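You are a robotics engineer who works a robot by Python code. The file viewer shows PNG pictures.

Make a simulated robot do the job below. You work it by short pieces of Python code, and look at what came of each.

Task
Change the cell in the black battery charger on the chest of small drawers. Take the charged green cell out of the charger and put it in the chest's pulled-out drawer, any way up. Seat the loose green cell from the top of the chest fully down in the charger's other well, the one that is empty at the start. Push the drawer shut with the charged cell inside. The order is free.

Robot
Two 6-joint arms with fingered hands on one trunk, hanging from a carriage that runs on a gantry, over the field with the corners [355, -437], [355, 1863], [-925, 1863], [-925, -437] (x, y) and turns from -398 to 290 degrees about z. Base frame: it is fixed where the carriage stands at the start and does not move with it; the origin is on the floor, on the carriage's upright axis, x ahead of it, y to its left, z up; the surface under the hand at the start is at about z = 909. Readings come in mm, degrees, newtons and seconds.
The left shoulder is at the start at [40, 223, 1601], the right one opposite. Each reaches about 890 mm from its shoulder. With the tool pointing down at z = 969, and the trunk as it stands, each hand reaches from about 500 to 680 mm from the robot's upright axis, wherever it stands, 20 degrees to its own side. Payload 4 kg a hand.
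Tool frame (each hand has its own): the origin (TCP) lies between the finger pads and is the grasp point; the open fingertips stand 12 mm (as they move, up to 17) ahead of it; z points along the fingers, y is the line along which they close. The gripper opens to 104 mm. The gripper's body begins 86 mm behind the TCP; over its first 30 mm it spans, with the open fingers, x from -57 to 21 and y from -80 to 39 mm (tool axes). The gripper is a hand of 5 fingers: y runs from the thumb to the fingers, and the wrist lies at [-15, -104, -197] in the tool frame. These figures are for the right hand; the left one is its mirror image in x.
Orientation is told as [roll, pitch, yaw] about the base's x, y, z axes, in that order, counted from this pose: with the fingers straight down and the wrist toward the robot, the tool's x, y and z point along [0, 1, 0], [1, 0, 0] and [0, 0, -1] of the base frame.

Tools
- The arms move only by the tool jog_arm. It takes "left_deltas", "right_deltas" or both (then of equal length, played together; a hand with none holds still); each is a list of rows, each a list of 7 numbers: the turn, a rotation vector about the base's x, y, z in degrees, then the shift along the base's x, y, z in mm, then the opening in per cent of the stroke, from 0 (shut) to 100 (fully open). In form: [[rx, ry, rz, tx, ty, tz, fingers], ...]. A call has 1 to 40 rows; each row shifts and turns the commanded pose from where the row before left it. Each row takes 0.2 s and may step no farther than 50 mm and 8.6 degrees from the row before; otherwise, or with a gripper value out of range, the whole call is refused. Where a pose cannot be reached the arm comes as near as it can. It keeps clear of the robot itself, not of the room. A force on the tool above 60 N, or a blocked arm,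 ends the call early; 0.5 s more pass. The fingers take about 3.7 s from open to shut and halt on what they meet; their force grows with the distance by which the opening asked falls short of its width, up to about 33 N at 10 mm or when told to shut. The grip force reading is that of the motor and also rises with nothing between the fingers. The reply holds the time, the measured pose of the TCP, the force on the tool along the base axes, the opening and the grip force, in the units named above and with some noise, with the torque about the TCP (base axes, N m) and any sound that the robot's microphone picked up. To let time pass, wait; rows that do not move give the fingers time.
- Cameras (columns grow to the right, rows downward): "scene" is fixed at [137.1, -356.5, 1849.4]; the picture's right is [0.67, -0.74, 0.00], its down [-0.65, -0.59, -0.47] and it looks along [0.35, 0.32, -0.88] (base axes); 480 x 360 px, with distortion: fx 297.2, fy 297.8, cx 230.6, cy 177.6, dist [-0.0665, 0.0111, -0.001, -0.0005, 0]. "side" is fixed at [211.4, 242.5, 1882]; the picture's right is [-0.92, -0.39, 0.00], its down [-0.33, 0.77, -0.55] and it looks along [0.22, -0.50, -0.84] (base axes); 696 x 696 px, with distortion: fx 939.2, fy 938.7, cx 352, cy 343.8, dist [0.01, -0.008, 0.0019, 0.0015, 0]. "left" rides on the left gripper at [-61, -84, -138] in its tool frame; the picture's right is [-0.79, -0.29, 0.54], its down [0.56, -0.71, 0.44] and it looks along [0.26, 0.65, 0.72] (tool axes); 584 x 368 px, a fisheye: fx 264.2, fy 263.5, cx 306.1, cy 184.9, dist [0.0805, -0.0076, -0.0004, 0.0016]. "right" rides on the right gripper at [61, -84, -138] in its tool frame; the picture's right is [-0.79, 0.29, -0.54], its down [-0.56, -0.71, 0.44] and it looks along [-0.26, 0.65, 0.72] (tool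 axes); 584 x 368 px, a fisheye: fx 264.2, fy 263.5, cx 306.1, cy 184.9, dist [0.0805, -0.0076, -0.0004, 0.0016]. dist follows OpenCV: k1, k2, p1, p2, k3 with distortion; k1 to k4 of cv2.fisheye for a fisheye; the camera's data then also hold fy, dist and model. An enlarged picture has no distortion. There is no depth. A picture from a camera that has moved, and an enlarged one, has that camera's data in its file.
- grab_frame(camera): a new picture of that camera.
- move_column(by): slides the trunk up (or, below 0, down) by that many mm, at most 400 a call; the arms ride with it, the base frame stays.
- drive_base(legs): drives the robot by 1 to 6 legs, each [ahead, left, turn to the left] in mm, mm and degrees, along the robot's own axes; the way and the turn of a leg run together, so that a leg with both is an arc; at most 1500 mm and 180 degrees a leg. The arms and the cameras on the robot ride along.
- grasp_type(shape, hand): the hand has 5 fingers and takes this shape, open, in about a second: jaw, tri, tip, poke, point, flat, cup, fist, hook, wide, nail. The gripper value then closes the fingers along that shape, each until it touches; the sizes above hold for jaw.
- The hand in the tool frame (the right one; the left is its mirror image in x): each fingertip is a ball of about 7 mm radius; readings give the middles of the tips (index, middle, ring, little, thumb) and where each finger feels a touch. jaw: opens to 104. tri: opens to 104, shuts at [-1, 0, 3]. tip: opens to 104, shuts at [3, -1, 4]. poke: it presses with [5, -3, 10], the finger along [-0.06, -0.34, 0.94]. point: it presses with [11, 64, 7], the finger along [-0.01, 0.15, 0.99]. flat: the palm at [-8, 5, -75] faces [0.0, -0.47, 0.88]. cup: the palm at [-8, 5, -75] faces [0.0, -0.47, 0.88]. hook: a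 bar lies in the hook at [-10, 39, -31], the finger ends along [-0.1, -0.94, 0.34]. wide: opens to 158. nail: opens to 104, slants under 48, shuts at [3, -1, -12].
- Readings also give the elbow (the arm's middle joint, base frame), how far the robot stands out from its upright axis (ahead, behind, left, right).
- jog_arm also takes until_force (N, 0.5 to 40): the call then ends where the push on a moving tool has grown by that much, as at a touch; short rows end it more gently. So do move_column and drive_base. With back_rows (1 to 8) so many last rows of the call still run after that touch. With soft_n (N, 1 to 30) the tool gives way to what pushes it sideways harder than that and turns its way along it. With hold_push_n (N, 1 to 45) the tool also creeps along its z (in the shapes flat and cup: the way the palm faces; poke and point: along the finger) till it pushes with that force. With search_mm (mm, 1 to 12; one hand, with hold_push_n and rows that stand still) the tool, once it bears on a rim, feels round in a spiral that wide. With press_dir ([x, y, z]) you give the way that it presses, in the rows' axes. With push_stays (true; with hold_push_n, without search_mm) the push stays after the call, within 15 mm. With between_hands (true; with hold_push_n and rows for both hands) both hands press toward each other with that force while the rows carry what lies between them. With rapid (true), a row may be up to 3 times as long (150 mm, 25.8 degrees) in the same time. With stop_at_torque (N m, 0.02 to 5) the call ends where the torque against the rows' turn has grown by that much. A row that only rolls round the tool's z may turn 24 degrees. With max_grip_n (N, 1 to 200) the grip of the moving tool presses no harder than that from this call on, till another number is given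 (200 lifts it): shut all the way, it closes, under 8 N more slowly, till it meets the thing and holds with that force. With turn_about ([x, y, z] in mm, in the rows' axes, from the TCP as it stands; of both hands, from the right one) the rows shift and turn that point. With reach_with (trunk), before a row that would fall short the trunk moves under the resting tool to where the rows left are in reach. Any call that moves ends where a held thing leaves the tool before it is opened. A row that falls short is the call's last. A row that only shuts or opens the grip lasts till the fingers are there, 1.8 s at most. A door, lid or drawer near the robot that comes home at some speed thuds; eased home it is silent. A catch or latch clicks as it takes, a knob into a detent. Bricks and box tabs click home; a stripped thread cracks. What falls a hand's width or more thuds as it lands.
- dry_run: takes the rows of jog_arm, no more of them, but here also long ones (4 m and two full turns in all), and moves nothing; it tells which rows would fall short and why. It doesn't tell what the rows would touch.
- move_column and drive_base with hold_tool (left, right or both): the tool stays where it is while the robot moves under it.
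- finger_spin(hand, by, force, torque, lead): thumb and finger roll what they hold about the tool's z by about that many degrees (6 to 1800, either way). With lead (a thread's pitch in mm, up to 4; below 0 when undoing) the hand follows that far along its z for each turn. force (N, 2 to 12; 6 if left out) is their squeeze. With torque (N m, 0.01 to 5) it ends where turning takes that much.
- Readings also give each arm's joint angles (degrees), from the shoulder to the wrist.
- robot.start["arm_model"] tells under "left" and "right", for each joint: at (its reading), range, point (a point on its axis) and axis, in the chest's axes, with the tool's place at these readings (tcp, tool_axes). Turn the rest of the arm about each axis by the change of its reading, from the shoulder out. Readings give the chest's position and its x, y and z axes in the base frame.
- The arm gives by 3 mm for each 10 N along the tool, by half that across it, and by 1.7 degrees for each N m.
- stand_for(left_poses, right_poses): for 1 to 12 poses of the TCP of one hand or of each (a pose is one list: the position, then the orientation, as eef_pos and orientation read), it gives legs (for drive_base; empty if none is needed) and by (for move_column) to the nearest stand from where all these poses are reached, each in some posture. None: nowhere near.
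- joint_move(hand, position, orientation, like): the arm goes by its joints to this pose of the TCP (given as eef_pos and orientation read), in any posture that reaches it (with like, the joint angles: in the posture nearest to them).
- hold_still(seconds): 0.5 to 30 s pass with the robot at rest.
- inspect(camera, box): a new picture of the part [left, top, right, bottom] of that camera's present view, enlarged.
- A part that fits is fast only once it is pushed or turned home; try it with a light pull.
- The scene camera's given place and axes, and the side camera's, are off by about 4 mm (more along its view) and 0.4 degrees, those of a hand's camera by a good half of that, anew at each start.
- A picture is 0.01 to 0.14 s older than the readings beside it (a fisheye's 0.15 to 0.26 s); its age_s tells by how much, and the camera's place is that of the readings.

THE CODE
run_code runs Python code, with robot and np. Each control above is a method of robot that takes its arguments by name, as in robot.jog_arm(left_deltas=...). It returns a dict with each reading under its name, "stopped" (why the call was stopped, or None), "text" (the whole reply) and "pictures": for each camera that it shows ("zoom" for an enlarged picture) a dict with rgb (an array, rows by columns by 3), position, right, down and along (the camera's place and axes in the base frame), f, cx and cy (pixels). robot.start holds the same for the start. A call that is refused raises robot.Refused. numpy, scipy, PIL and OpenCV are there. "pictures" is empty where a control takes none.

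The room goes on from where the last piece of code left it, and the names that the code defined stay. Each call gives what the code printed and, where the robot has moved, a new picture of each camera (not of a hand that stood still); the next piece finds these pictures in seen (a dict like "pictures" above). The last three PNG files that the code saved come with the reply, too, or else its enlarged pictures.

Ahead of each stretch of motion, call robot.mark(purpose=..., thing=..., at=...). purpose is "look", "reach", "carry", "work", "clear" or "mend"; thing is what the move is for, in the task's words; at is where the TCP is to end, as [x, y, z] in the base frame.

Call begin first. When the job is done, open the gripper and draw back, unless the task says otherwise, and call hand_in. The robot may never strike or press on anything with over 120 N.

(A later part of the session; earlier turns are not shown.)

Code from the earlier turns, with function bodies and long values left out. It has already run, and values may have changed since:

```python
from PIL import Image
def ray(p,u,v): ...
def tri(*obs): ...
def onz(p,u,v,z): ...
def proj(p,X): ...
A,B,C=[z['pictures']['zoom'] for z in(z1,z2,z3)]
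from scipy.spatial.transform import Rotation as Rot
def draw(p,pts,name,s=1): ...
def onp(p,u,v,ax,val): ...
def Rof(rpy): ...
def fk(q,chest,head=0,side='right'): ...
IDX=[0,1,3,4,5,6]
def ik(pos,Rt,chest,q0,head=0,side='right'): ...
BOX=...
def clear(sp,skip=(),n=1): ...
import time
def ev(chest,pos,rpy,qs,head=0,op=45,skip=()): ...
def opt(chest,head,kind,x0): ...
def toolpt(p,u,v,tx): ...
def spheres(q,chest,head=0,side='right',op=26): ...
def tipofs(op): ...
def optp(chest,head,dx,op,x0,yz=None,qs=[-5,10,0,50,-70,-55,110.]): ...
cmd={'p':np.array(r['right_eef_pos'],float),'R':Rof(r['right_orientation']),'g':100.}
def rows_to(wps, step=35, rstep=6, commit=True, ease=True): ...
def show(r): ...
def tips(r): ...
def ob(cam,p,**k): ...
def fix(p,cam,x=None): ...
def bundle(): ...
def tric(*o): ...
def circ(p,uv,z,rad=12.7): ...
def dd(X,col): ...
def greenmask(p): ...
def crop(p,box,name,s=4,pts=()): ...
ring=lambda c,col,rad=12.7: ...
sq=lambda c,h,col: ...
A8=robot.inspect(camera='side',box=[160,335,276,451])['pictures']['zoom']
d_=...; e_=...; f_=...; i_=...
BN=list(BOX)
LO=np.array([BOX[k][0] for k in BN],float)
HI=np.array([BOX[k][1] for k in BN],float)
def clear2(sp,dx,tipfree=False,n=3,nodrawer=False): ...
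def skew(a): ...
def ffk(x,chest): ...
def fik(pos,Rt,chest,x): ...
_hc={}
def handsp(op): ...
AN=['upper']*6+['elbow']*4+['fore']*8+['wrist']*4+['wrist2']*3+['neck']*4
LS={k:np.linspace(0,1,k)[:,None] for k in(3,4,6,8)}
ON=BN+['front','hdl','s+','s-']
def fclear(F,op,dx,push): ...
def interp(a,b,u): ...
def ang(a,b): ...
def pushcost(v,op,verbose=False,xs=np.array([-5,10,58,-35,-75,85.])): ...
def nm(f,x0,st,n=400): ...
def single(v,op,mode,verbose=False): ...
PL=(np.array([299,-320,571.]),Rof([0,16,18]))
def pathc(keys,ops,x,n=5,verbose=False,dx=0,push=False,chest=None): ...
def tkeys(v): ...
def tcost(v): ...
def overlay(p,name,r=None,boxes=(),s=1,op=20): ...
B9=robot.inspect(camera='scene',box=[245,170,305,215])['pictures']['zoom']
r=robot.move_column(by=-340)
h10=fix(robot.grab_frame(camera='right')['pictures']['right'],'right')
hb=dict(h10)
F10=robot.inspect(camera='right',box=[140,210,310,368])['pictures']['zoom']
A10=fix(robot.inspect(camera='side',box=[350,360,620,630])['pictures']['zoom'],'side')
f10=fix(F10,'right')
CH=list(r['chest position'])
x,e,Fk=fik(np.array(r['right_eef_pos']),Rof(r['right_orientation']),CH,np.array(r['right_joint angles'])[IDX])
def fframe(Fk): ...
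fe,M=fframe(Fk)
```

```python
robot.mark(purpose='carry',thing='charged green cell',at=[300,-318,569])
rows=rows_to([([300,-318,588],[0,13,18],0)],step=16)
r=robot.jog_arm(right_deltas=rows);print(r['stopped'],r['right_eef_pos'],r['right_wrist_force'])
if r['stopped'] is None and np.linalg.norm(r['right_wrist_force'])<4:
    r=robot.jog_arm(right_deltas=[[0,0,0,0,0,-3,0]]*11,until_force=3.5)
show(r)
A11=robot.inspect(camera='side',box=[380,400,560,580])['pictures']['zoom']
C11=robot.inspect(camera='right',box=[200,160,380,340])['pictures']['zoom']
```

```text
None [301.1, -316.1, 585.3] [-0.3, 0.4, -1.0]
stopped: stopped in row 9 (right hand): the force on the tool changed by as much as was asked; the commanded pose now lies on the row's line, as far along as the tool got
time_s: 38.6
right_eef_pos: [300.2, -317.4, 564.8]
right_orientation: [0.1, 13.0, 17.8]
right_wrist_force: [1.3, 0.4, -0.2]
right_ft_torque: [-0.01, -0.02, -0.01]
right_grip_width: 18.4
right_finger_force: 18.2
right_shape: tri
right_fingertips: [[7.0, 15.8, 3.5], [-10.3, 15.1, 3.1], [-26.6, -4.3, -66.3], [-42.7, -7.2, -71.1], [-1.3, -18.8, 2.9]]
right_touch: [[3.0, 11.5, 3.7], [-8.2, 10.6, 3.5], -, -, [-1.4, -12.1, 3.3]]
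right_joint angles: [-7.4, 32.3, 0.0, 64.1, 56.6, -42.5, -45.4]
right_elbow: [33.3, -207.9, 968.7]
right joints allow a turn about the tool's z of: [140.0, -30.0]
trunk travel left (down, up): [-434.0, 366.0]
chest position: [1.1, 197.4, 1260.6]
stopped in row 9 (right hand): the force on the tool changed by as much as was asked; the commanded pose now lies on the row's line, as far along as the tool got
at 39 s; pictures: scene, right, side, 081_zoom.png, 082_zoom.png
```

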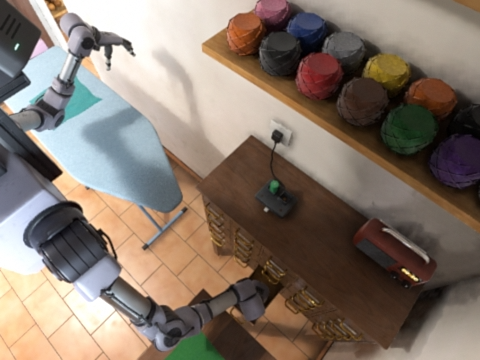

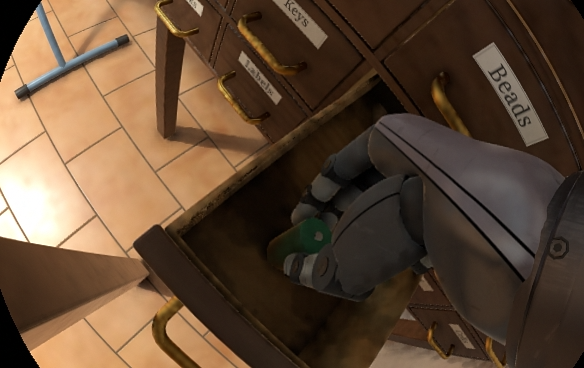

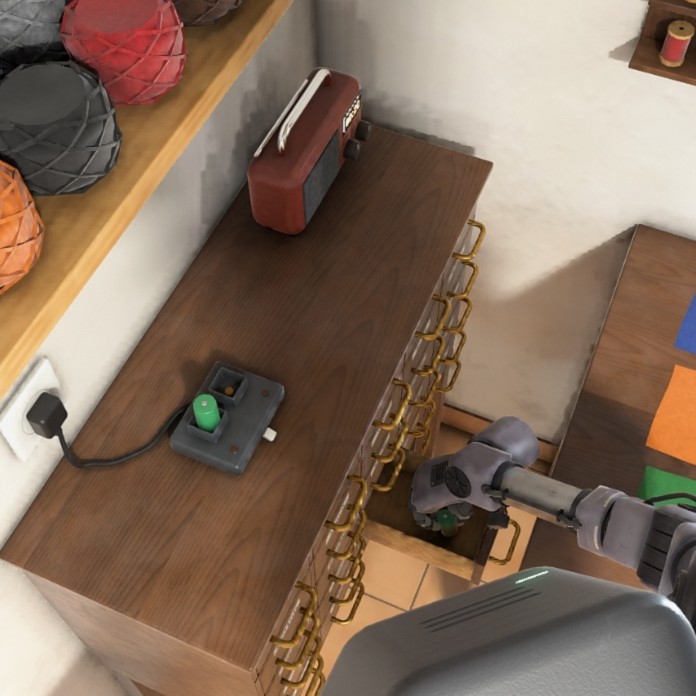

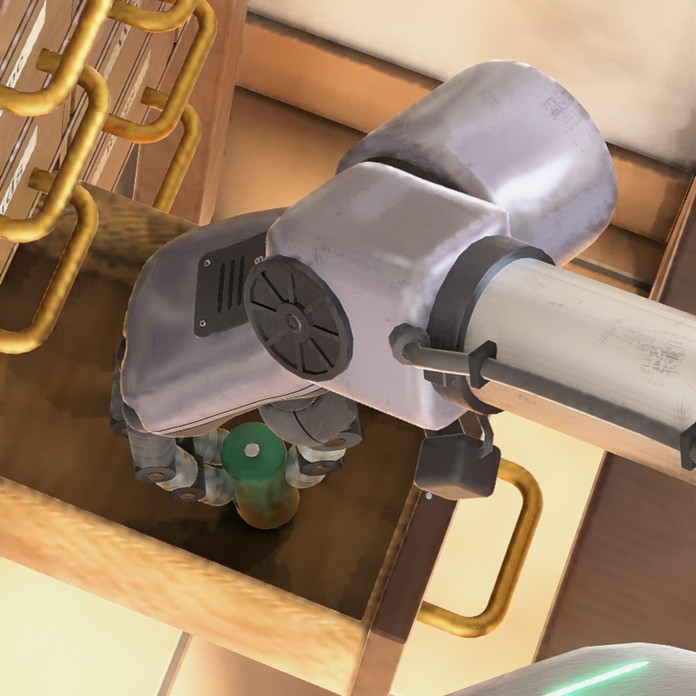

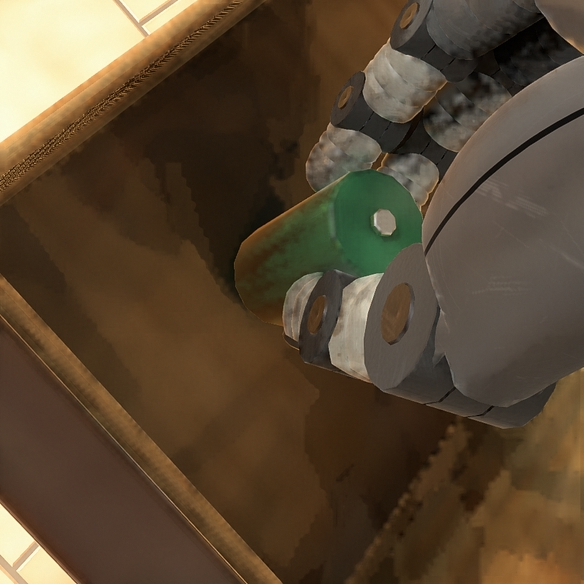

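```python
robot.mark(purpose='clear',thing='charged green cell',at=[297,-316,630])
r=robot.jog_arm(right_deltas=[[0,0,0,0,0,0,58]]);show(r)
cmd.update(p=np.array([300,-318,565.]),g=58.)
A11=robot.inspect(camera='side',box=[380,400,560,580])['pictures']['zoom']
C11=robot.inspect(camera='right',box=[200,160,380,340])['pictures']['zoom']
F11=robot.inspect(camera='right',box=[90,190,230,340])['pictures']['zoom']
```

```text
stopped: None
time_s: 40.4
right_eef_pos: [299.8, -317.5, 564.7]
right_orientation: [0.1, 13.0, 17.8]
right_wrist_force: [-0.4, 0.5, -0.2]
right_mean force: [-0.08, -0.06, 0.13]
right_ft_torque: [0.02, -0.01, 0.01]
right_grip_width: 58.9
right_finger_force: 0.1
right_shape: tri
right_fingertips: [[9.2, 37.0, 4.5], [-10.1, 36.8, 3.9], [-25.8, -7.0, -55.9], [-42.2, -10.4, -62.4], [0.0, -38.1, 3.0]]
right_joint angles: [-7.5, 32.3, 0.0, 64.1, 56.6, -42.5, -45.4]
right_elbow: [33.3, -207.9, 968.7]
right joints allow a turn about the tool's z of: [140.0, -30.0]
trunk travel left (down, up): [-434.0, 366.0]
chest position: [1.1, 197.4, 1260.7]
at 40 s; pictures: scene, right, side, 085_zoom.png, 086_zoom.png, 087_zoom.png
```

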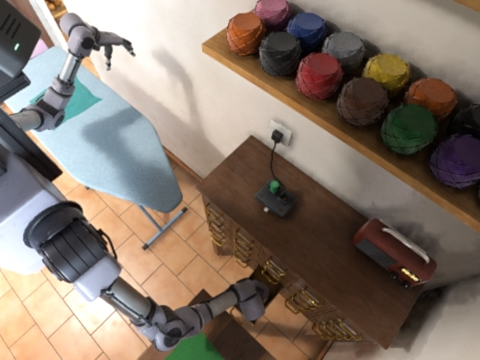

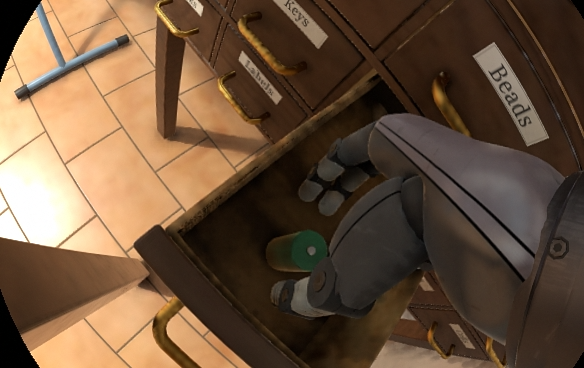

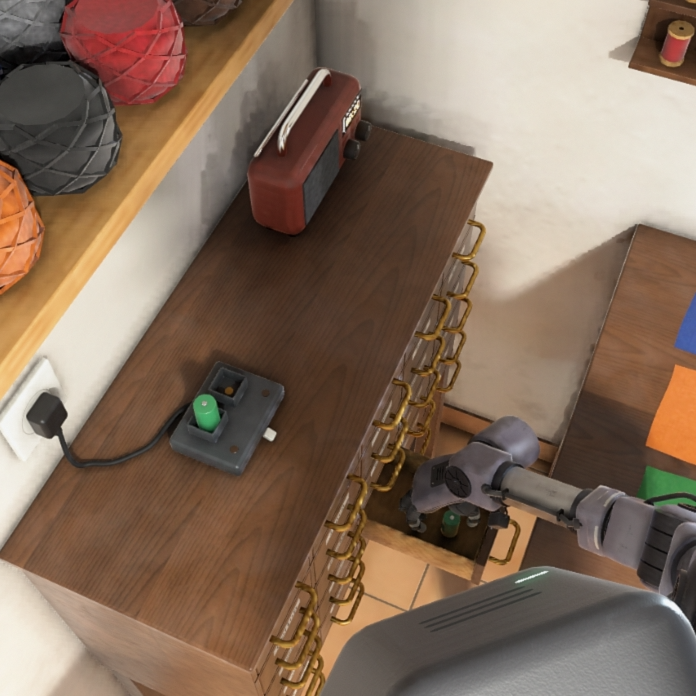

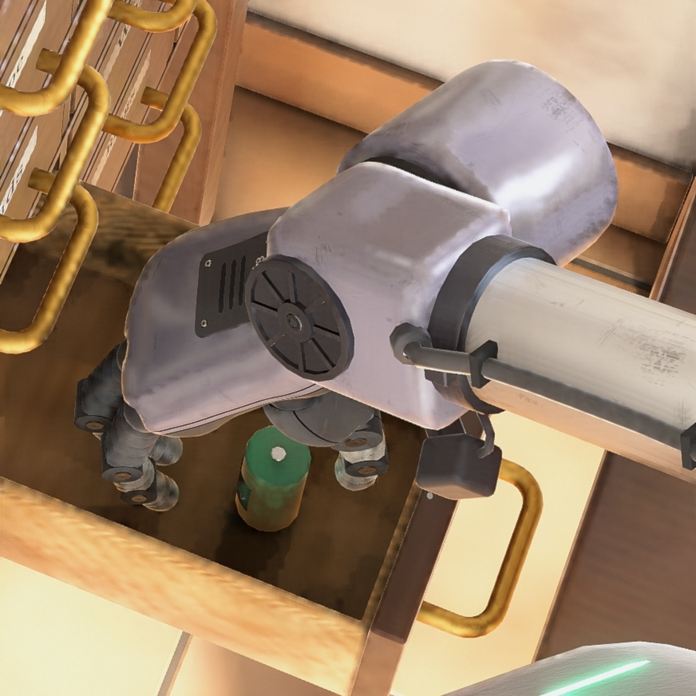

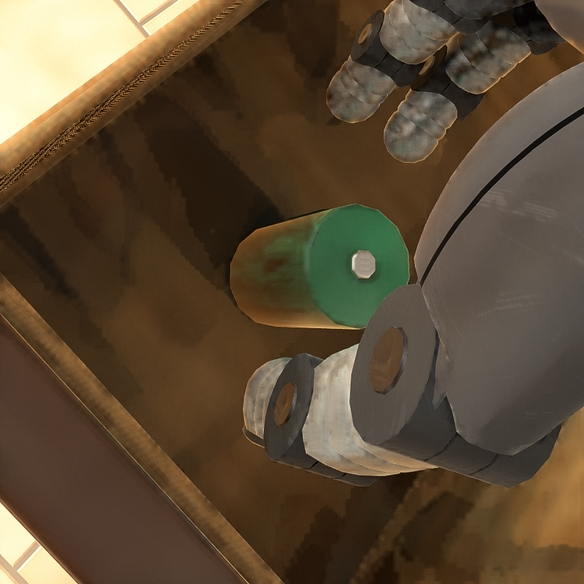

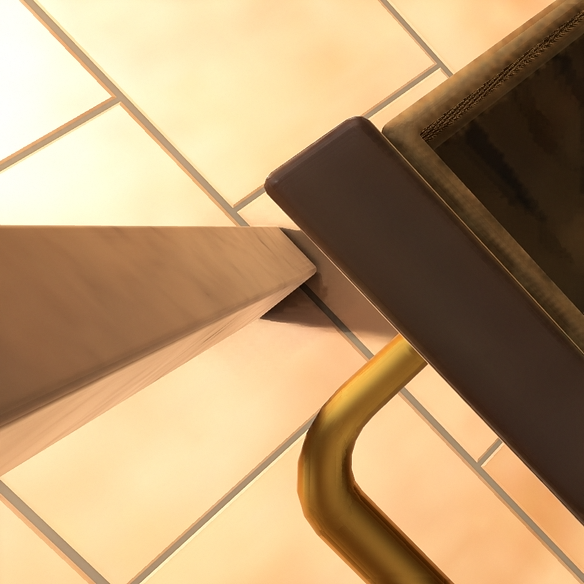

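```python
f11=fix(F11,'right')
print('d1',tri((f11,262,184),(f10,135,115),(d_,502,508),(f_,139,326),(e_,106,207)),'d2',tri((f11,362,113),(f10,184,79),(d_,474,499),(f_,157,308),(e_,114,197)))
print('leg',onp(f11,0,226,0,170),onp(f11,0,428,0,170),onz(f11,283,228,0),onz(f11,316,271,0))
print('cell',tric(('right',C11,363,264),('side',A11,278,453)),onz(fix(A11,'side'),278,453,577))
h11=fix(robot.grab_frame(camera='right')['pictures']['right'],'right')
print('handle above root',tri((h11,442,80),(i_,234,577),(f_,392,110)))
_old=spheres
def spheres(q,chest,head=0,side='right',op=26):
    sp=_old(q,chest,head,side,op);p,Rm,_,_=fk(q,chest,head,side)
    ex=[('palm',p+Rm@np.array([x,y,z]),16) for x in(-38,-20,-2) for y,z in((21,-80),(5,-100))]
    return sp[:29]+ex+sp[29:]
_hc.clear();NM=AN+handsp(50)[0];ISTIP=np.array([n=='tip' for n in NM]);ISF=np.array([n in('fing','tip','th','ring') for n in NM])
AR=np.array([58]*6+[55]*4+[35]*8+[50]*4+[48]*3+[44]*4)
def fclear(F,op,dx,push):
    p,Rm,pts,ax=F;w=pts[4];fa=ax[3]*np.sign(ax[3]@(w-pts[3]));fe=pts[3]+fa*(fa@(w-pts[3]));_,hp,hr=handsp(op)
    seg=lambda a,b,k:a+(b-a)*LS[k]
    c=np.vstack([seg(pts[1],pts[2],6),seg(pts[2],pts[3]+fa*25,4),seg(pts[3],fe,8),seg(w,fe,4),seg(fe,fe-fa*35,3),seg(w,w+ax[5]*65,4),p+hp@Rm.T])[:,None];r=np.r_[AR,hr][:,None]
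    lo=np.vstack([LO,[[226+dx,-395,524],[192+dx,-366,548],[239+dx,-269,520],[239+dx,-392,520]]]);hi=np.vstack([HI,[[239+dx,-258,606],[226+dx,-289,560],[450,-261,600],[450,-385,600]]])
    g=np.maximum(lo-c,c-hi);d=np.sqrt((np.maximum(g,0)**2).sum(2))+np.minimum(g.max(2),0)-r
    d[ISF,-4:]+=6
    if push: d[ISTIP,-4]=99;d[ISTIP,-2:]=99;d[ISTIP,ON.index('chest')]=99;d[ISF,ON.index('chest')]+=8
    return d
def lim(x,e): return 3*e*(e>.5)+max(0,27-x[2])+max(0,15-abs(x[4]))+max(0,abs(x[5])-158)+max(0,abs(x[4])-105)
def top4(d): return [(round(d[:,j].min()),NM[d[:,j].argmin()],ON[j]) for j in np.argsort(d.min(0))[:4]]
def p0c(v,op,verbose=False):
    tp=np.array([np.clip(v[5],180,212),np.clip(v[3],-385,-272),np.clip(v[4],570,594)]);Rt=Rof(v[:3])
    x,e,Fk=fik(tp-Rt@tipofs(op),Rt,CH,np.array([-5,10,58,-35,-75,85.]));d=fclear(Fk,op,0,False)
    if verbose: print(op,v[:3],tp,x,round(e,1),'finger dir',Rt[:,2].round(2).tolist(),top4(d))
    return -d.min()+lim(x,e)-10*Rt[0,2]
for op in(10,60,100):
    for x0 in([-35,-8,-70,-310,594,200],[-40,0,-90,-280,594,200],[-25,-20,-90,-275,590,205],[-30,20,-50,-300,594,195]):
        s=nm(lambda v:p0c(v,op),x0,[10,10,12,-12,-8,-6],500);p0c(s.x,op,True)
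```

```text
d1 (array([ 226.4, -259.3,  608.8]), [0.1, 1.8, 0.5, 0.2, 1.7]) d2 (array([ 238.4, -259.1,  607.4]), [0.6, 1.6, 0.1, 0.4, 1.6])
leg [ 170.  -209.   455.1] [ 170.  -256.3  528.1] [ 171.2 -214.3    0. ] [ 167.3 -257.4    0. ]
cell (array([ 294.9, -323.1,  575. ]), [1.7, 1.7]) [ 295.2 -324.1  577. ]
handle above root (array([ 412.3, -293.8,  644.1]), [1.2, 3.3, 2.5])
10 [-40.3 -11.5 -70.4] [ 193.8 -316.   590.5] [-10.7   8.7  58.  -50.6 -78.1  85.7] 0.2 finger dir [-0.56, -0.36, -0.75] [(12, 'ring', 'apron2'), (12, 'fing', 'front'), (12, 'thumb', 'leg'), (19, 'palm', 'apron')]
10 [ -36.1   -0.6 -102.6] [ 200.9 -301.7  592.3] [ -0.1  13.8  56.6 -18.9 -95.   90.5] 0.0 finger dir [-0.58, 0.12, -0.81] [(13, 'ring', 'apron2'), (13, 'tip', 'front'), (13, 'wrist', 'h1_3'), (14, 'ring', 'leg')]
10 [-34.1 -11.9 -98.8] [ 206.4 -294.2  594. ] [  0.4   8.9  51.8 -34.1 -93.3  98.3] 0.0 finger dir [-0.58, -0.08, -0.81] [(11, 'ring', 'leg'), (11, 'th', 'front'), (11, 'cam', 'h1_2'), (12, 'wrist', 'h1_3')]
10 [-27.1   7.  -81.7] [ 200.8 -288.9  590.4] [-14.9  14.2  76.5 -20.  -81.7  78.9] 0.0 finger dir [-0.47, 0.04, -0.88] [(9, 'tip', 'front'), (9, 'ring', 'apron2'), (10, 'ring', 'leg'), (10, 'neck', 'table')]
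60 [-34.3  -3.3 -97.3] [ 199.8 -340.2  594. ] [ -2.2  13.6  57.8 -24.1 -91.1  90.1] 0.2 finger dir [-0.56, 0.02, -0.83] [(13, 'tip', 'front'), (13, 'ring', 'apron2'), (15, 'elbow', 'table'), (20, 'thumb', 's+')]
60 [ -29.     1.2 -112.1] [ 203.3 -313.1  592.8] [ -1.2  14.9  62.  -11.6 -97.1  99.7] 0.0 finger dir [-0.44, 0.2, -0.87] [(14, 'wrist', 'h1_3'), (14, 'tip', 'front'), (14, 'ring', 'apron2'), (14, 'ring', 'leg')]
60 [-41.6 -20.4 -96.5] [ 200.3 -300.2  594. ] [ 10.8   5.   27.7 -43.3 -93.1 107. ] 0.3 finger dir [-0.69, -0.18, -0.7] [(9, 'tip', 'front'), (9, 'ring', 'leg'), (9, 'wrist', 'h1_3'), (12, 'cam', 'h1_2')]
60 [ -33.9   13.7 -105.4] [ 202.8 -369.2  594. ] [ -0.6  24.5  59.8   3.5 -92.1  82.3] 0.3 finger dir [-0.49, 0.34, -0.81] [(12, 'ring', 'apron2'), (12, 'fing', 'front'), (12, 'elbow', 'table'), (12, 'cam', 'h0_3')]
100 [ -21.2   19.8 -187.8] [ 201.  -385.   583.2] [  7.7  38.5  42.   52.7 -85.1 143.2] 0.0 finger dir [0.36, 0.32, -0.88] [(23, 'palm', 'apron2'), (23, 'th', 's-'), (23, 'wrist', 'h0_4'), (23, 'tip', 'front')]
100 [ -12.4   -3.8 -125.2] [ 203.4 -338.7  594. ] [ -2.7  14.4  63.9 -13.4 -93.5 120.9] 0.1 finger dir [-0.21, 0.07, -0.97] [(17, 'ring', 'leg'), (17, 'tip', 'front'), (17, 'cam', 'h0_3'), (17, 'th', 's+')]
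100 [   2.   -13.2 -135.2] [ 205.3 -272.   581. ] [  1.2   3.1  52.1 -31.8 -91.2 145.1] 0.1 finger dir [-0.14, -0.19, -0.97] [(13, 'tip', 'leg'), (13, 'fing', 'front'), (13, 'wrist', 'h2_3'), (16, 'wrist', 'h1_3')]
100 [ -12.    20.  -173.4] [ 203.9 -351.   582.1] [ -6.   34.2  68.5  40.8 -86.3 153.8] 0.2 finger dir [0.31, 0.24, -0.92] [(20, 'tip', 'front'), (20, 'tip', 'hdl'), (21, 'palm', 'apron2'), (28, 'wrist', 'h0_4')]
at 40 s; pictures: none, as the robot has not moved
```

```python
def tipofs(op): return np.array([7+3.7*op/104,op/2+6.3,3.])
OP=104
iTip=[i for i,n in enumerate(NM) if n=='tip'][3]
def pkeys(v):
    y=np.clip(v[9],-380,-274);z=np.clip(v[10],574,591)
    return [(np.array([219,y,z]),Rof(v[:3])),(np.array([312.5,y,z]),Rof(v[3:6])),(np.array([406,y,z]),Rof(v[6:9]))]
def ppose(K,u):
    if u<0: return K[0][0]+[187*u,0,0],K[0][1]
    if u>1: return K[2][0]+[187*(u-1),0,0],K[2][1]
    return interp(K[0],K[1],2*u) if u<.5 else interp(K[1],K[2],2*u-1)
def pushcost(v,verbose=False):
    K=pkeys(v);x=np.array([-3,12,62,-20,-92,120.]);pen=0;ds=[]
    for u in(-.07,0,.15,.3,.5,.65,.8,.9,1):
        tp,Rt=ppose(K,u);x,e,Fk=fik(tp-Rt@tipofs(OP),Rt,CH,x);d=fclear(Fk,OP,187*max(u,0),u>=0)
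        if u>=0: d[[n=='fing' for n in NM],-4]+=12
        ds.append(min(d.min(),30));pen+=lim(x,e)
        if verbose: print(u,Fk[0],x,round(e,1),Rt[:,2].round(2).tolist(),top4(d)[:3])
    return 3*np.log(np.exp(-np.array(ds)/3).sum())+pen+.06*(ang(K[0][1],K[1][1])+ang(K[1][1],K[2][1]))
t=time.time();PS=[]
for x0 in([-12,-4,-125,5,-10,-95,15,-16,-64,-300,588],[-12,4,-130,5,-10,-95,20,-16,-64,-276,588],[-12,-4,-125,5,-10,-95,10,-25,-60,-335,588]):
    s=nm(pushcost,x0,[8]*9+[-8,-6],700);s=nm(pushcost,s.x,[5]*9+[-5,-4],700);PS.append(s);print(s.fun,s.x);pushcost(s.x,True)
print(time.time()-t)
```

```text
-3.902479395240513 [  15.   -14.2 -139.7    7.6  -28.6  -71.6    9.1  -29.   -67.  -306.   583.5]
-0.07 [ 241.8 -261.   569.5] [  0.4   4.3  48.5 -37.8 -85.2 157.8] 0.2 [-0.01, -0.35, -0.94] [(11, 'ring', 'leg'), (17, 'tip', 'hdl'), (18, 'fing', 'front')]
0 [ 255.  -261.   569.3] [  2.9   4.2  45.6 -37.9 -84.8 158. ] 0.0 [-0.01, -0.35, -0.94] [(14, 'wrist', 'h1_3'), (15, 'ring', 'front'), (17, 'tip', 'hdl')]
0.15 [ 265.2 -252.8  564.6] [ -1.4   2.1  44.6 -55.  -75.7 153.3] 0.1 [0.06, -0.4, -0.91] [(17, 'tip', 'hdl'), (19, 'cam', 'h1_2'), (21, 'palm', 'front')]
0.3 [ 273.5 -251.3  560.5] [ -6.4   2.7  44.3 -71.  -65.5 151. ] 0.1 [0.15, -0.43, -0.89] [(18, 'tip', 'hdl'), (23, 'fing', 'front'), (30, 'fing', 's+')]
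0.5 [ 285.7 -260.2  557. ] [-12.2   8.   44.  -92.6 -51.  153.1] 0.0 [0.27, -0.41, -0.87] [(20, 'tip', 'hdl'), (20, 'palm', 'leg'), (23, 'palm', 'apron')]
0.65 [ 312.7 -261.   556.8] [ -8.7   8.4  40.7 -94.5 -49.5 153.7] 0.0 [0.29, -0.4, -0.87] [(20, 'tip', 'hdl'), (28, 'fing', 'front'), (36, 'fing', 's+')]
0.8 [ 339.6 -261.7  556.6] [ -5.    8.8  36.9 -96.8 -48.1 155. ] 0.0 [0.31, -0.39, -0.87] [(19, 'tip', 'hdl'), (25, 'fing', 'h0_2'), (28, 'fing', 'front')]
0.9 [ 357.6 -262.3  556.5] [ -2.2   9.1  33.8 -98.6 -47.2 156.3] 0.0 [0.32, -0.38, -0.87] [(15, 'fing', 'h0_2'), (19, 'tip', 'hdl'), (28, 'palm', 'h1_2')]
1 [ 375.7 -262.8  556.4] [   0.7    9.4   30.2 -100.9  -46.3  158. ] 0.0 [0.33, -0.38, -0.86] [(14, 'fing', 'h0_2'), (14, 'palm', 'h1_2'), (16, 'fing', 'chest')]
-4.114523227226724 [  -9.9   12.4 -142.1   27.2   -7.6  -83.7   24.6  -15.1  -70.6 -266.9  591.6]
-0.07 [ 243.9 -231.8  608.2] [ -9.6  17.1  82.1   8.  -97.2 136.3] 0.0 [0.06, 0.26, -0.96] [(11, 'fing', 'leg'), (14, 'ring', 'apron'), (17, 'palm', 'apron2')]
0 [ 257.  -231.6  608.4] [ -7.2  16.6  80.    7.4 -97.5 135.8] 0.3 [0.06, 0.26, -0.96] [(16, 'wrist', 'h1_4'), (16, 'cam', 'h0_3'), (23, 'fing', 'leg')]
0.15 [ 269.1 -220.5  604.1] [-12.9   9.5  83.4 -14.  -83.6 128.8] 0.0 [0.15, 0.12, -0.98] [(19, 'cam', 'h1_3'), (27, 'ring', 'leg'), (30, 'ring', 'apron')]
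0.3 [ 279.6 -215.   596.1] [-18.3   5.2  80.6 -33.8 -63.7 128.4] 0.0 [0.27, 0.01, -0.96] [(28, 'palm', 'leg'), (28, 'neck', 'table'), (30, 'tip', 'hdl')]
0.5 [ 295.3 -218.1  581.1] [-21.9   7.7  66.  -71.6 -38.  153. ] 0.0 [0.47, -0.07, -0.88] [(21, 'palm', 'leg'), (22, 'tip', 'hdl'), (24, 'palm', 'apron')]
0.65 [ 319.7 -219.8  578.9] [-18.6   8.4  62.  -76.  -36.2 153.7] 0.0 [0.47, -0.07, -0.88] [(22, 'tip', 'hdl'), (36, 'wrist', 'table'), (37, 'fing', 'front')]
0.8 [ 344.2 -221.8  576.8] [-15.2   9.2  57.8 -81.  -34.4 155. ] 0.0 [0.47, -0.08, -0.88] [(22, 'tip', 'hdl'), (30, 'fing', 'h0_2'), (37, 'fing', 'front')]
0.9 [ 360.6 -223.3  575.4] [-12.8   9.8  54.7 -84.7 -33.1 156.3] 0.0 [0.47, -0.08, -0.88] [(18, 'fing', 'h0_2'), (22, 'tip', 'hdl'), (29, 'th', 'h1_1')]
1 [ 377.1 -225.   574.1] [-10.3  10.4  51.5 -88.8 -31.8 158. ] 0.0 [0.47, -0.09, -0.88] [(15, 'fing', 'h0_2'), (15, 'th', 'h1_1'), (15, 'fing', 'h1_2')]
-3.3938450130442623 [ -14.1   -4.1 -118.1    2.1  -24.2  -73.     5.7  -29.1  -64.1 -333.9  581.2]
-0.07 [ 225.  -277.7  582.6] [ -3.5  12.2  62.2 -18.4 -89.5 116.5] 0.0 [-0.25, 0.05, -0.97] [(11, 'fing', 'front'), (11, 'ring', 'leg'), (19, 'tip', 'hdl')]
0 [ 238.1 -277.6  582.8] [ -1.2  12.   59.8 -18.8 -89.3 116.3] 0.3 [-0.25, 0.05, -0.97] [(14, 'cam', 'h1_3'), (18, 'fing', 'front'), (20, 'tip', 'hdl')]
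0.15 [ 251.5 -274.9  576.8] [ -5.6   8.5  60.9 -34.5 -78.  116. ] 0.1 [-0.17, -0.11, -0.98] [(19, 'fing', 'front'), (20, 'tip', 'hdl'), (20, 'cam', 'h1_3')]
0.3 [ 265.4 -276.4  570. ] [ -9.3   7.   58.1 -50.7 -65.  120.5] 0.2 [-0.05, -0.25, -0.97] [(19, 'fing', 'front'), (20, 'tip', 'hdl'), (33, 'palm', 's+')]
0.5 [ 286.3 -285.1  559.7] [-11.3   9.3  47.8 -78.5 -50.  138.5] 0.0 [0.15, -0.38, -0.91] [(19, 'tip', 'hdl'), (23, 'fing', 'front'), (25, 'neck', 'leg')]
0.65 [ 312.3 -287.   558.2] [ -8.   10.   42.8 -84.2 -47.8 142.9] 0.0 [0.2, -0.39, -0.9] [(19, 'tip', 'hdl'), (24, 'fing', 'front'), (29, 'elbow', 'table')]
0.8 [ 338.4 -289.1  556.6] [ -4.2  10.8  37.  -90.9 -45.8 148.4] 0.0 [0.24, -0.39, -0.89] [(18, 'tip', 'hdl'), (21, 'wrist', 'apron'), (21, 'wrist', 'leg')]
0.9 [ 355.9 -290.5  555.6] [ -1.3  11.4  32.4 -96.1 -44.8 152.7] 0.0 [0.27, -0.39, -0.88] [(16, 'fing', 'h0_2'), (16, 'wrist', 'leg'), (16, 'elbow', 'table')]
1 [ 373.5 -292.   554.6] [   2.1   12.1   27.  -102.   -44.1  157.9] 0.0 [0.3, -0.39, -0.87] [(10, 'fing', 'h0_2'), (10, 'elbow', 'table'), (11, 'cam', 'h1_2')]
25.599873542785645
at 40 s; pictures: none, as the robot has not moved
```

```python
def pc2(w):
    return pushcost(np.r_[w,-290,586])+.03*abs(w[2]+130)
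s=nm(pc2,[-3,-2,-133,17,-18,-76,17,-22,-68],[5]*9,600);PV=np.r_[s.x,-290,586];print(PV);pushcost(PV,True)
K=pkeys(PV);R_p0=K[0][1];P0=K[0][0]+[-9,0,0]-R_p0@tipofs(OP)
PL=(cmd['p'].copy(),cmd['R'].copy());XP=np.array(r['right_joint angles'])[IDX]
def tkeys(v):
    return [PL,(PL[0]+[-2,2,45],PL[1]),(v[:3],Rof(v[3:6])),(v[6:9],Rof(v[9:12])),(P0+v[12:15],Rot.from_rotvec(np.radians(v[15:18])).as_matrix()@R_p0),(P0,R_p0)],[60,60,80,104,104,104]
def tcost(v):
    ds,pen,ln,_=pathc(*tkeys(v),XP);ds=np.minimum(ds[5:23],30);return 3*np.log(np.exp(-ds/3).sum())+pen+.03*ln
t=time.time()
s=nm(tcost,[275,-285,660,-3,15,-25,255,-245,650,-3,8,-90,0,3,35,0,0,8],[12,15,15,8,8,10]*2+[5,8,8,4,4,6],1500);TS=s;print(s.fun,s.x)
pathc(*tkeys(TS.x),XP,n=5,verbose=True);print(time.time()-t)
```

```text
[   3.3    5.9 -145.6   23.5  -12.3  -80.3   18.3  -21.8  -71.  -290.   586. ]
-0.07 [ 247.5 -248.4  594.4] [ -8.3  12.2  75.8  -7.5 -91.8 147.4] 0.0 [0.12, 0.01, -0.99] [(13, 'palm', 'leg'), (16, 'palm', 'apron'), (19, 'palm', 'apron2')]
0 [ 260.6 -248.4  594.6] [ -6.   11.9  73.7  -7.9 -91.9 147. ] 0.3 [0.12, 0.01, -0.99] [(21, 'cam', 'h1_3'), (22, 'wrist', 'h1_4'), (24, 'tip', 'hdl')]
0.15 [ 271.6 -236.2  590.1] [-11.    6.4  74.3 -27.4 -78.2 139.3] 0.2 [0.19, -0.07, -0.98] [(15, 'cam', 'h1_3'), (22, 'tip', 'hdl'), (27, 'palm', 'leg')]
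0.3 [ 280.2 -231.   583.4] [-16.1   4.5  71.4 -45.2 -60.7 137.8] 0.3 [0.29, -0.12, -0.95] [(18, 'tip', 'hdl'), (28, 'palm', 'leg'), (30, 'fing', 'front')]
0.5 [ 292.1 -236.   572.2] [-20.3   9.2  60.9 -77.  -38.6 154.3] 0.1 [0.43, -0.13, -0.9] [(16, 'palm', 'leg'), (16, 'tip', 'hdl'), (18, 'palm', 'apron')]
0.65 [ 317.8 -237.7  569.5] [-16.    9.1  56.1 -81.4 -38.8 154.6] 0.0 [0.42, -0.16, -0.89] [(17, 'tip', 'hdl'), (34, 'fing', 'front'), (34, 'neck', 'leg')]
0.8 [ 343.6 -239.7  567. ] [-11.6   9.2  50.6 -86.4 -39.  155.5] 0.0 [0.42, -0.19, -0.89] [(17, 'tip', 'hdl'), (26, 'fing', 'h0_2'), (33, 'fing', 'front')]
0.9 [ 360.7 -241.1  565.4] [ -8.5   9.3  46.6 -90.  -39.2 156.5] 0.0 [0.41, -0.21, -0.89] [(15, 'fing', 'h0_2'), (18, 'tip', 'hdl'), (29, 'th', 'h1_1')]
1 [ 378.  -242.6  563.9] [ -5.2   9.4  42.1 -94.  -39.4 158. ] 0.0 [0.41, -0.23, -0.88] [(13, 'palm', 'h1_2'), (13, 'fing', 'h0_2'), (15, 'th', 'h1_1')]
5.49748539519989 [ 278.3 -302.3  631.7   -1.2   26.2  -20.5  268.5 -292.3  641.8  -16.7   20.6  -59.6    0.   -22.5   49.     0.7    1.8   -0.7]
0 0.2 [ 299.6 -317.6  574. ] [ -9.8  33.3  67.9  56.  -42.9 -42.8] 0.0 14.3 wrist2 table
0 0.4 [ 299.2 -317.2  583. ] [-11.4  34.3  70.9  55.4 -43.4 -40.4] 0.0 14.3 wrist table
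0 0.6 [ 298.8 -316.8  592. ] [-12.9  35.2  73.6  55.  -43.8 -38.2] 0.0 14.5 wrist table
0 0.8 [ 298.4 -316.4  601. ] [-14.3  36.3  76.3  54.6 -44.2 -36. ] 0.0 15.9 wrist table
0 1.0 [ 298. -316.  610.] [-15.8  37.3  78.8  54.4 -44.5 -33.9] 0.0 18.5 wrist table
1 0.2 [ 294.1 -313.3  614.4] [-16.6  36.6  81.   47.4 -46.1 -21.1] 0.0 20.9 fing h0_2
1 0.4 [ 290.1 -310.5  618.7] [-17.1  35.8  82.7  41.4 -48.7  -9.4] 0.0 23.2 fing h0_2
1 0.6 [ 286.2 -307.8  623. ] [-17.2  35.2  84.   36.5 -52.    1.1] 0.0 25.9 wrist2 table
1 0.8 [ 282.2 -305.1  627.4] [-17.   34.6  85.1  32.8 -55.9  10.7] 0.0 28.2 fing h0_2
1 1.0 [ 278.3 -302.3  631.7] [-16.6  34.1  85.9  30.  -60.1  19.5] 0.0 31.7 fing h0_2
2 0.2 [ 276.3 -300.3  633.7] [-16.8  32.3  87.1  23.4 -62.7  28.2] 0.0 30.5 wrist2 table
2 0.4 [ 274.4 -298.3  635.7] [-16.6  30.4  87.8  17.4 -65.9  36.1] 0.0 29.1 wrist2 table
2 0.6 [ 272.4 -296.3  637.7] [-15.9  28.4  88.   11.9 -69.5  43.3] 0.0 29.0 wrist2 table
2 0.8 [ 270.5 -294.3  639.7] [-15.   26.5  87.9   7.  -73.3  49.8] 0.0 30.3 wrist2 table
2 1.0 [ 268.5 -292.3  641.8] [-13.8  24.5  87.3   2.5 -77.3  55.9] 0.0 29.2 fore table
3 0.2 [ 265.1 -288.   642.1] [-13.5  22.6  87.2  -1.9 -81.9  74.4] 0.0 26.5 fore table
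3 0.4 [ 261.7 -283.7  642.4] [-12.8  20.7  86.7  -4.6 -87.1  92.2] 0.0 23.6 cam h1_4
3 0.6 [ 258.4 -279.5  642.7] [-11.7  19.2  86.1  -5.5 -92.4 109.9] 0.0 23.4 tip front
3 0.8 [ 255.  -275.2  643. ] [-10.5  18.   85.4  -4.5 -97.4 127.7] 0.0 21.8 palm table
3 1.0 [ 251.6 -270.9  643.4] [  -9.3   17.4   84.8   -1.7 -101.7  146. ] 0.0 19.4 wrist h1_4
4 0.2 [ 251.5 -266.2  633.6] [ -9.   16.2  83.1  -3.  -99.8 146.1] 0.3 18.8 palm leg
4 0.4 [ 251.5 -261.7  623.8] [ -8.7  15.1  81.2  -4.3 -97.9 146.3] 0.3 18.3 palm leg
4 0.6 [ 251.5 -257.2  614. ] [ -8.4  14.1  79.3  -5.4 -95.9 146.5] 0.3 15.7 tip front
4 0.8 [ 251.5 -252.7  604.2] [ -8.   13.1  77.3  -6.6 -93.9 146.9] 0.3 15.5 tip front
4 1.0 [ 251.5 -248.2  594.4] [ -7.6  12.1  75.2  -7.7 -91.8 147.3] 0.3 15.4 tip front
23.786680221557617
at 40 s; pictures: none, as the robot has not moved
```

```python
keys,ops=tkeys(TS.x)
wps=[(k[0],k[1],min(100,o/1.04)) for k,o in zip(keys[1:],ops[1:])]
rows=rows_to(wps,step=14,rstep=7,commit=False);print(len(rows))
dr=robot.dry_run(right_deltas=rows);print(dr['text'])
if dr['text'].startswith('every row is in reach'):
    rows=rows_to(wps,step=14,rstep=7)
    robot.mark(purpose='reach',thing='pulled-out drawer',at=[float(v) for v in P0])
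    r=robot.jog_arm(right_deltas=rows);show(r);print(tips(r))
    A12=robot.inspect(camera='side',box=[380,420,580,620])['pictures']['zoom']
    B12=robot.inspect(camera='scene',box=[185,240,305,340])['pictures']['zoom']
```

```text
33
every row is in reach
right fingertips at the last pose, as now bent (base frame): [[228.0, -276.0, 586.0], [217.0, -260.0, 586.0], [238.0, -223.0, 648.0], [230.0, -208.0, 654.0], [284.0, -226.0, 595.0]]
stopped: None
time_s: 47.5
right_eef_pos: [253.0, -249.5, 595.3]
right_orientation: [3.4, 5.9, -145.6]
right_wrist_force: [-1.0, -0.3, -1.0]
right_ft_torque: [-0.02, 0.03, 0.01]
right_grip_width: 101.5
right_finger_force: 0.0
right_shape: tri
right_fingertips: [[11.0, 58.2, 2.6], [-10.2, 59.1, 4.6], [-25.8, -7.0, -55.9], [-42.2, -10.4, -62.4], [-0.3, -59.4, 1.7]]
right_joint angles: [-7.1, 12.1, 0.0, 74.4, -7.7, -91.6, 147.4]
right_elbow: [28.3, -95.5, 926.4]
right joints allow a turn about the tool's z of: [30.0, -340.0]
trunk travel left (down, up): [-434.0, 366.0]
chest position: [1.2, 197.3, 1260.7]
[[ 211.7 -291.3  587.4]
 [ 199.3 -274.2  584.1]
 [ 237.7 -224.7  650. ]
 [ 230.6 -209.3  655.8]
 [ 301.8 -215.9  599.7]]
at 47 s; pictures: scene, right, side, 092_zoom.png, 093_zoom.png
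```

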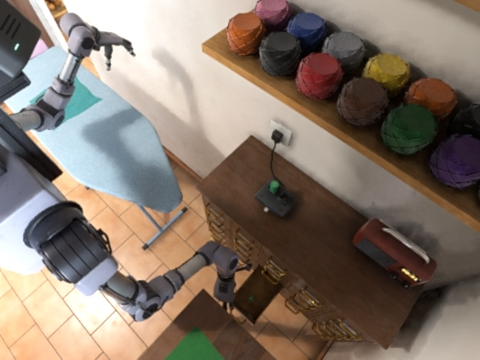

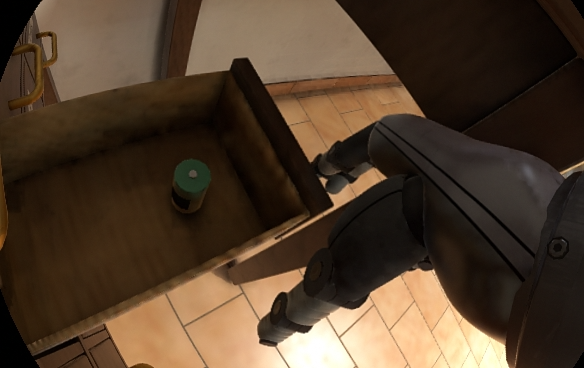

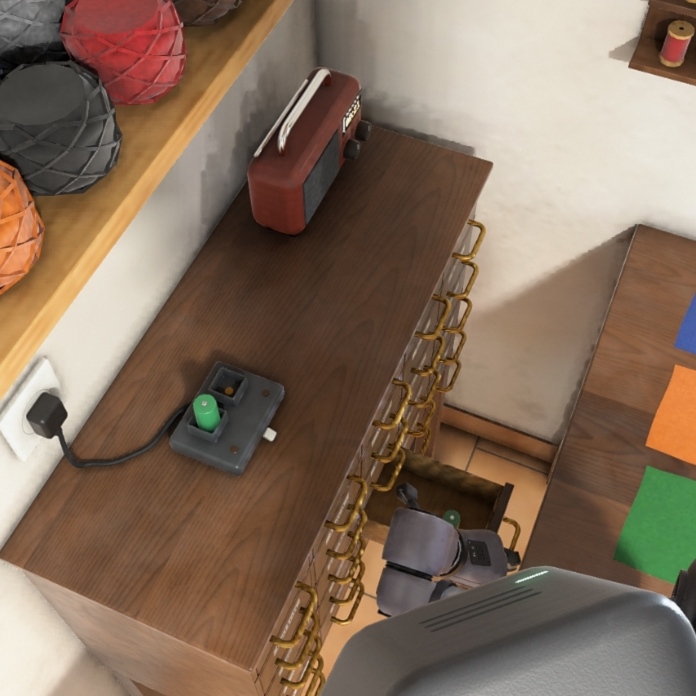

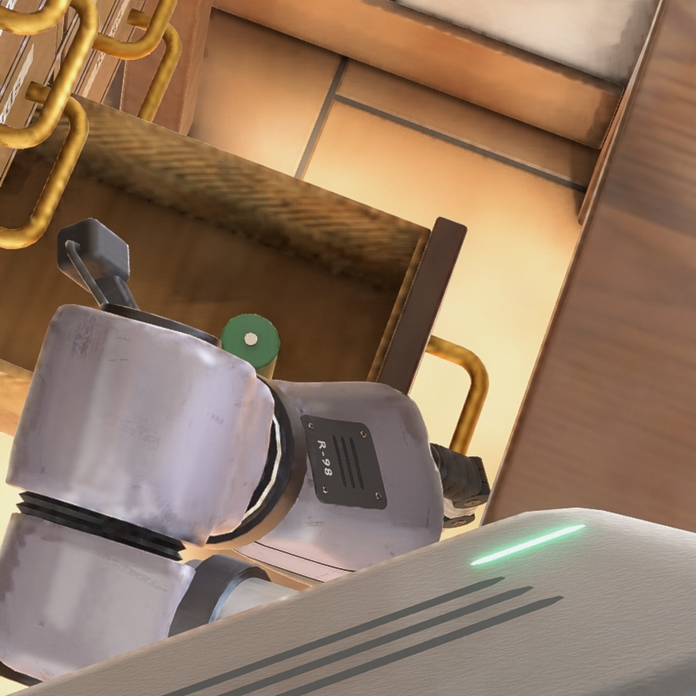

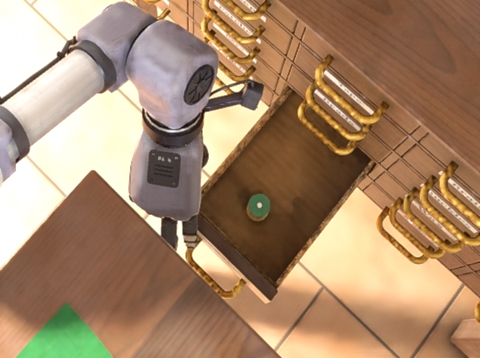

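```python
A13=fix(robot.inspect(camera='side',box=[320,440,540,660])['pictures']['zoom'],'side');overlay(A13,'a.png',r,[BOX['h1_3'],BOX['h1_4']],op=104)
overlay(fix(B12,'scene'),'b.png',r,[BOX['h1_3'],BOX['h1_4']],op=104,s=2)
x=np.array(r['right_joint angles'])[IDX]
for u in np.arange(-.05,1.03,.05):
    tp,Rt=ppose(K,u);x,e,Fk=fik(tp-Rt@tipofs(OP),Rt,CH,x);d=fclear(Fk,OP,187*np.clip(u,0,1),True)
    fe,M=fframe(Fk);w=Fk[2][4]
    cs=np.array([c+43*(np.cos(a)*M[0]+np.sin(a)*M[2]) for c in(w-36*M[1],w,fe,fe+30*M[1]) for a in np.radians(np.arange(0,360,15))])[:,None]
    dd_=np.linalg.norm(np.maximum(np.maximum(LO-cs,cs-HI),0),axis=2)
    print(round(u,2),w,round(dd_.min()),BN[dd_.min(0).argmin()],top4(d)[:3])
```

```text
-0.05 [ 305.4 -179.5  800.1] 32 h1_4 [(16, 'fing', 'leg'), (19, 'palm', 'apron'), (21, 'fing', 'front')]
0.0 [ 314.8 -179.4  800.2] 24 h1_4 [(15, 'fing', 'front'), (21, 'cam', 'h1_3'), (22, 'wrist', 'h1_4')]
0.05 [ 305.9 -160.   796.5] 31 h1_4 [(9, 'cam', 'h1_3'), (15, 'fing', 'front'), (24, 'tip', 'hdl')]
0.1 [ 295.  -142.9  791.7] 42 h1_4 [(11, 'cam', 'h1_3'), (16, 'fing', 'front'), (24, 'tip', 'hdl')]
0.15 [ 282.4 -128.4  785.7] 54 h1_4 [(15, 'cam', 'h1_3'), (16, 'fing', 'front'), (22, 'tip', 'hdl')]
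0.2 [ 268.5 -116.9  778.6] 61 table [(17, 'fing', 'front'), (20, 'tip', 'hdl'), (21, 'cam', 'h1_3')]
0.25 [ 253.6 -108.3  770.6] 55 table [(18, 'fing', 'front'), (19, 'tip', 'hdl'), (27, 'palm', 'leg')]
0.3 [ 238.1 -103.   761.7] 50 table [(18, 'tip', 'hdl'), (18, 'fing', 'front'), (28, 'palm', 'leg')]
0.35 [ 222.4 -100.9  752.1] 45 table [(17, 'tip', 'hdl'), (19, 'fing', 'front'), (27, 'palm', 'leg')]
0.4 [ 206.8 -102.1  742. ] 40 table [(17, 'tip', 'hdl'), (20, 'fing', 'front'), (26, 'palm', 'leg')]
0.45 [ 191.8 -106.6  731.5] 36 table [(16, 'tip', 'hdl'), (20, 'palm', 'leg'), (21, 'fing', 'front')]
0.5 [ 177.6 -114.2  720.7] 32 table [(16, 'palm', 'leg'), (16, 'tip', 'hdl'), (18, 'palm', 'apron')]
0.55 [ 185.2 -113.6  718.2] 36 table [(16, 'tip', 'hdl'), (22, 'fing', 'front'), (23, 'palm', 'leg')]
0.6 [ 192.7 -113.1  715.6] 42 table [(17, 'tip', 'hdl'), (22, 'fing', 'front'), (28, 'neck', 'leg')]
0.65 [ 200.2 -112.6  712.9] 47 table [(17, 'tip', 'hdl'), (22, 'fing', 'front'), (34, 'neck', 'leg')]
0.7 [ 207.7 -112.3  710.3] 49 table [(17, 'tip', 'hdl'), (21, 'fing', 'front'), (38, 'fing', 's+')]
0.75 [ 215.2 -112.   707.7] 50 apron [(17, 'tip', 'hdl'), (21, 'fing', 'front'), (34, 'fing', 'h0_2')]
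0.8 [ 222.7 -111.7  705.1] 48 apron [(18, 'tip', 'hdl'), (21, 'fing', 'front'), (26, 'fing', 'h0_2')]
0.85 [ 230.1 -111.6  702.5] 46 apron [(18, 'tip', 'hdl'), (20, 'fing', 'h0_2'), (21, 'fing', 'front')]
0.9 [ 237.5 -111.5  699.9] 43 apron [(15, 'fing', 'h0_2'), (18, 'tip', 'hdl'), (21, 'fing', 'front')]
0.95 [ 244.9 -111.5  697.3] 41 apron [(12, 'fing', 'h0_2'), (18, 'tip', 'hdl'), (21, 'palm', 'h1_2')]
1.0 [ 252.3 -111.6  694.7] 41 apron [(12, 'fing', 'h0_2'), (13, 'palm', 'h1_2'), (15, 'th', 'h1_1')]
at 47 s; pictures: a.png, b.png
```

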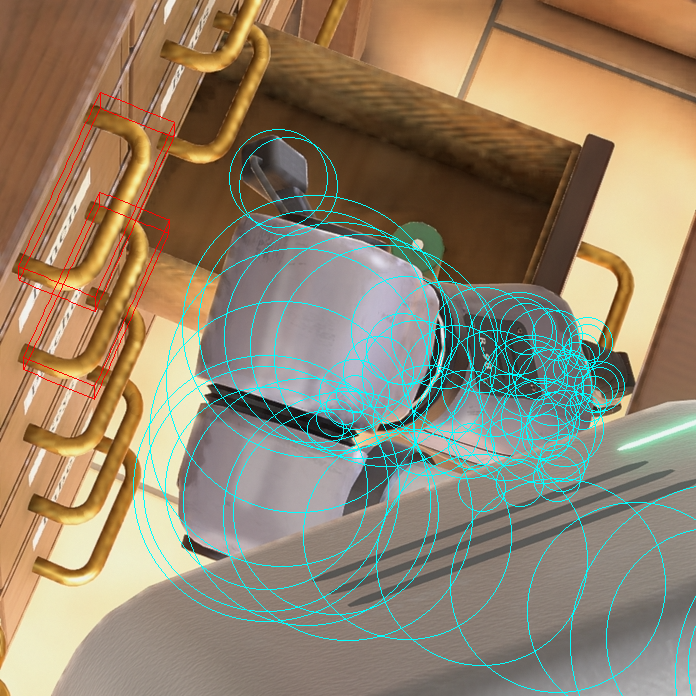

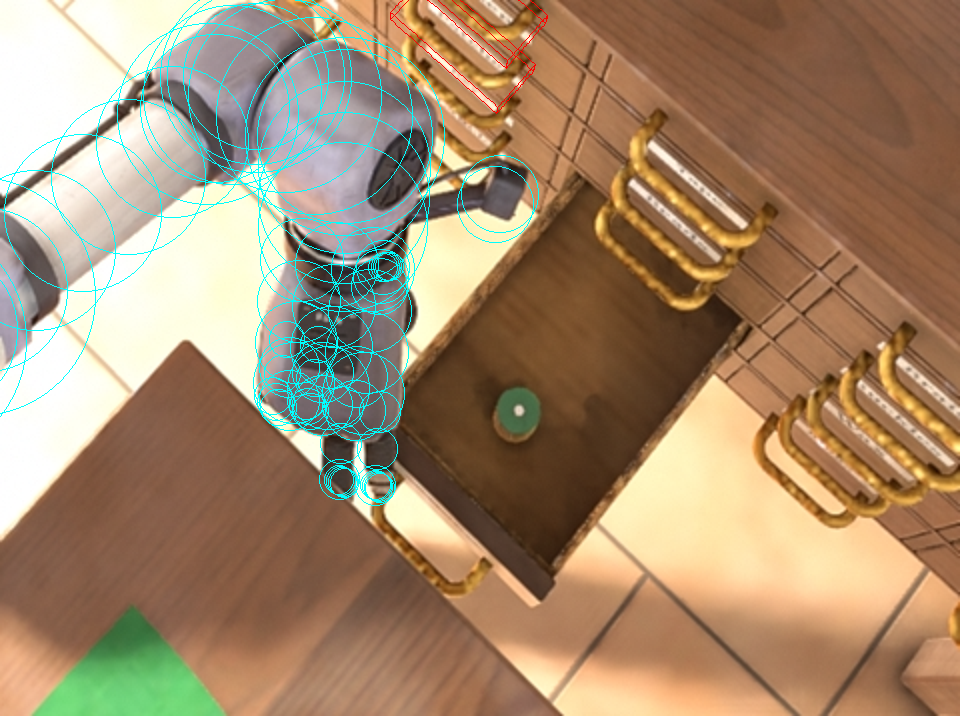

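```python
def pushpose(u):
    lead=0.06*np.clip((0.45-u)/0.25,0,1)
    tp,_=ppose(K,u);_,Rt=ppose(K,u+lead);return tp-Rt@tipofs(OP),Rt
def rows_exact(poses,g=100):
    rows=[];pp,Rp=cmd['p'],cmd['R']
    for pn,Rn in poses:
        rows.append([float(v) for v in np.r_[np.degrees(Rot.from_matrix(Rn@Rp.T).as_rotvec()),pn-pp,g]]);pp,Rp=pn,Rn
    return rows
us=np.r_[-.035,-.01,.02,np.linspace(.06,.86,21)];poses=[pushpose(u) for u in us];rows=rows_exact(poses)
dr=robot.dry_run(right_deltas=rows_exact(poses+[pushpose(u) for u in(.92,.98,1.03)]));print(dr['text'])
if dr['text'].startswith('every row is in reach'):
    robot.mark(purpose='work',thing='pulled-out drawer',at=[float(v) for v in pushpose(1)[0]])
    r=robot.jog_arm(right_deltas=rows,until_force=14);show(r);print(tips(r))
    if r['stopped'] is None: cmd.update(p=poses[-1][0],R=poses[-1][1])
    A12=robot.inspect(camera='side',box=[320,420,500,600])['pictures']['zoom']
    B12=robot.inspect(camera='scene',box=[205,230,305,320])['pictures']['zoom']
```

```text
every row is in reach
right fingertips at the last pose, as now bent (base frame): [[413.0, -289.0, 585.0], [396.0, -299.0, 579.0], [338.0, -233.0, 603.0], [320.0, -236.0, 602.0], [368.0, -189.0, 539.0]]
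stopped: None
time_s: 53.4
right_eef_pos: [354.7, -239.6, 566.3]
right_orientation: [19.9, -18.7, -74.1]
right_wrist_force: [-1.5, -0.2, -0.5]
right_ft_torque: [0.02, -0.02, -0.07]
right_grip_width: 100.3
right_finger_force: 0.1
right_shape: tri
right_fingertips: [[10.2, 47.9, 5.6], [-10.2, 59.1, 4.6], [-25.8, -7.0, -55.9], [-42.2, -10.4, -62.4], [-0.8, -59.1, 2.5]]
right_touch: [[14.7, 53.0, 11.0], -, -, -, -]
right_joint angles: [-9.4, 9.1, 0.0, 48.2, -87.8, -39.0, 155.6]
right_elbow: [15.2, -81.0, 920.1]
right joints allow a turn about the tool's z of: [90.0, -40.0]
trunk travel left (down, up): [-434.0, 366.0]
chest position: [0.9, 197.4, 1260.7]
[[ 378.3 -280.6  580. ]
 [ 363.  -298.   577.9]
 [ 307.4 -231.6  605.5]
 [ 289.5 -233.2  604.9]
 [ 339.7 -186.5  544.9]]
at 53 s; pictures: scene, right, side, 098_zoom.png, 099_zoom.png
```

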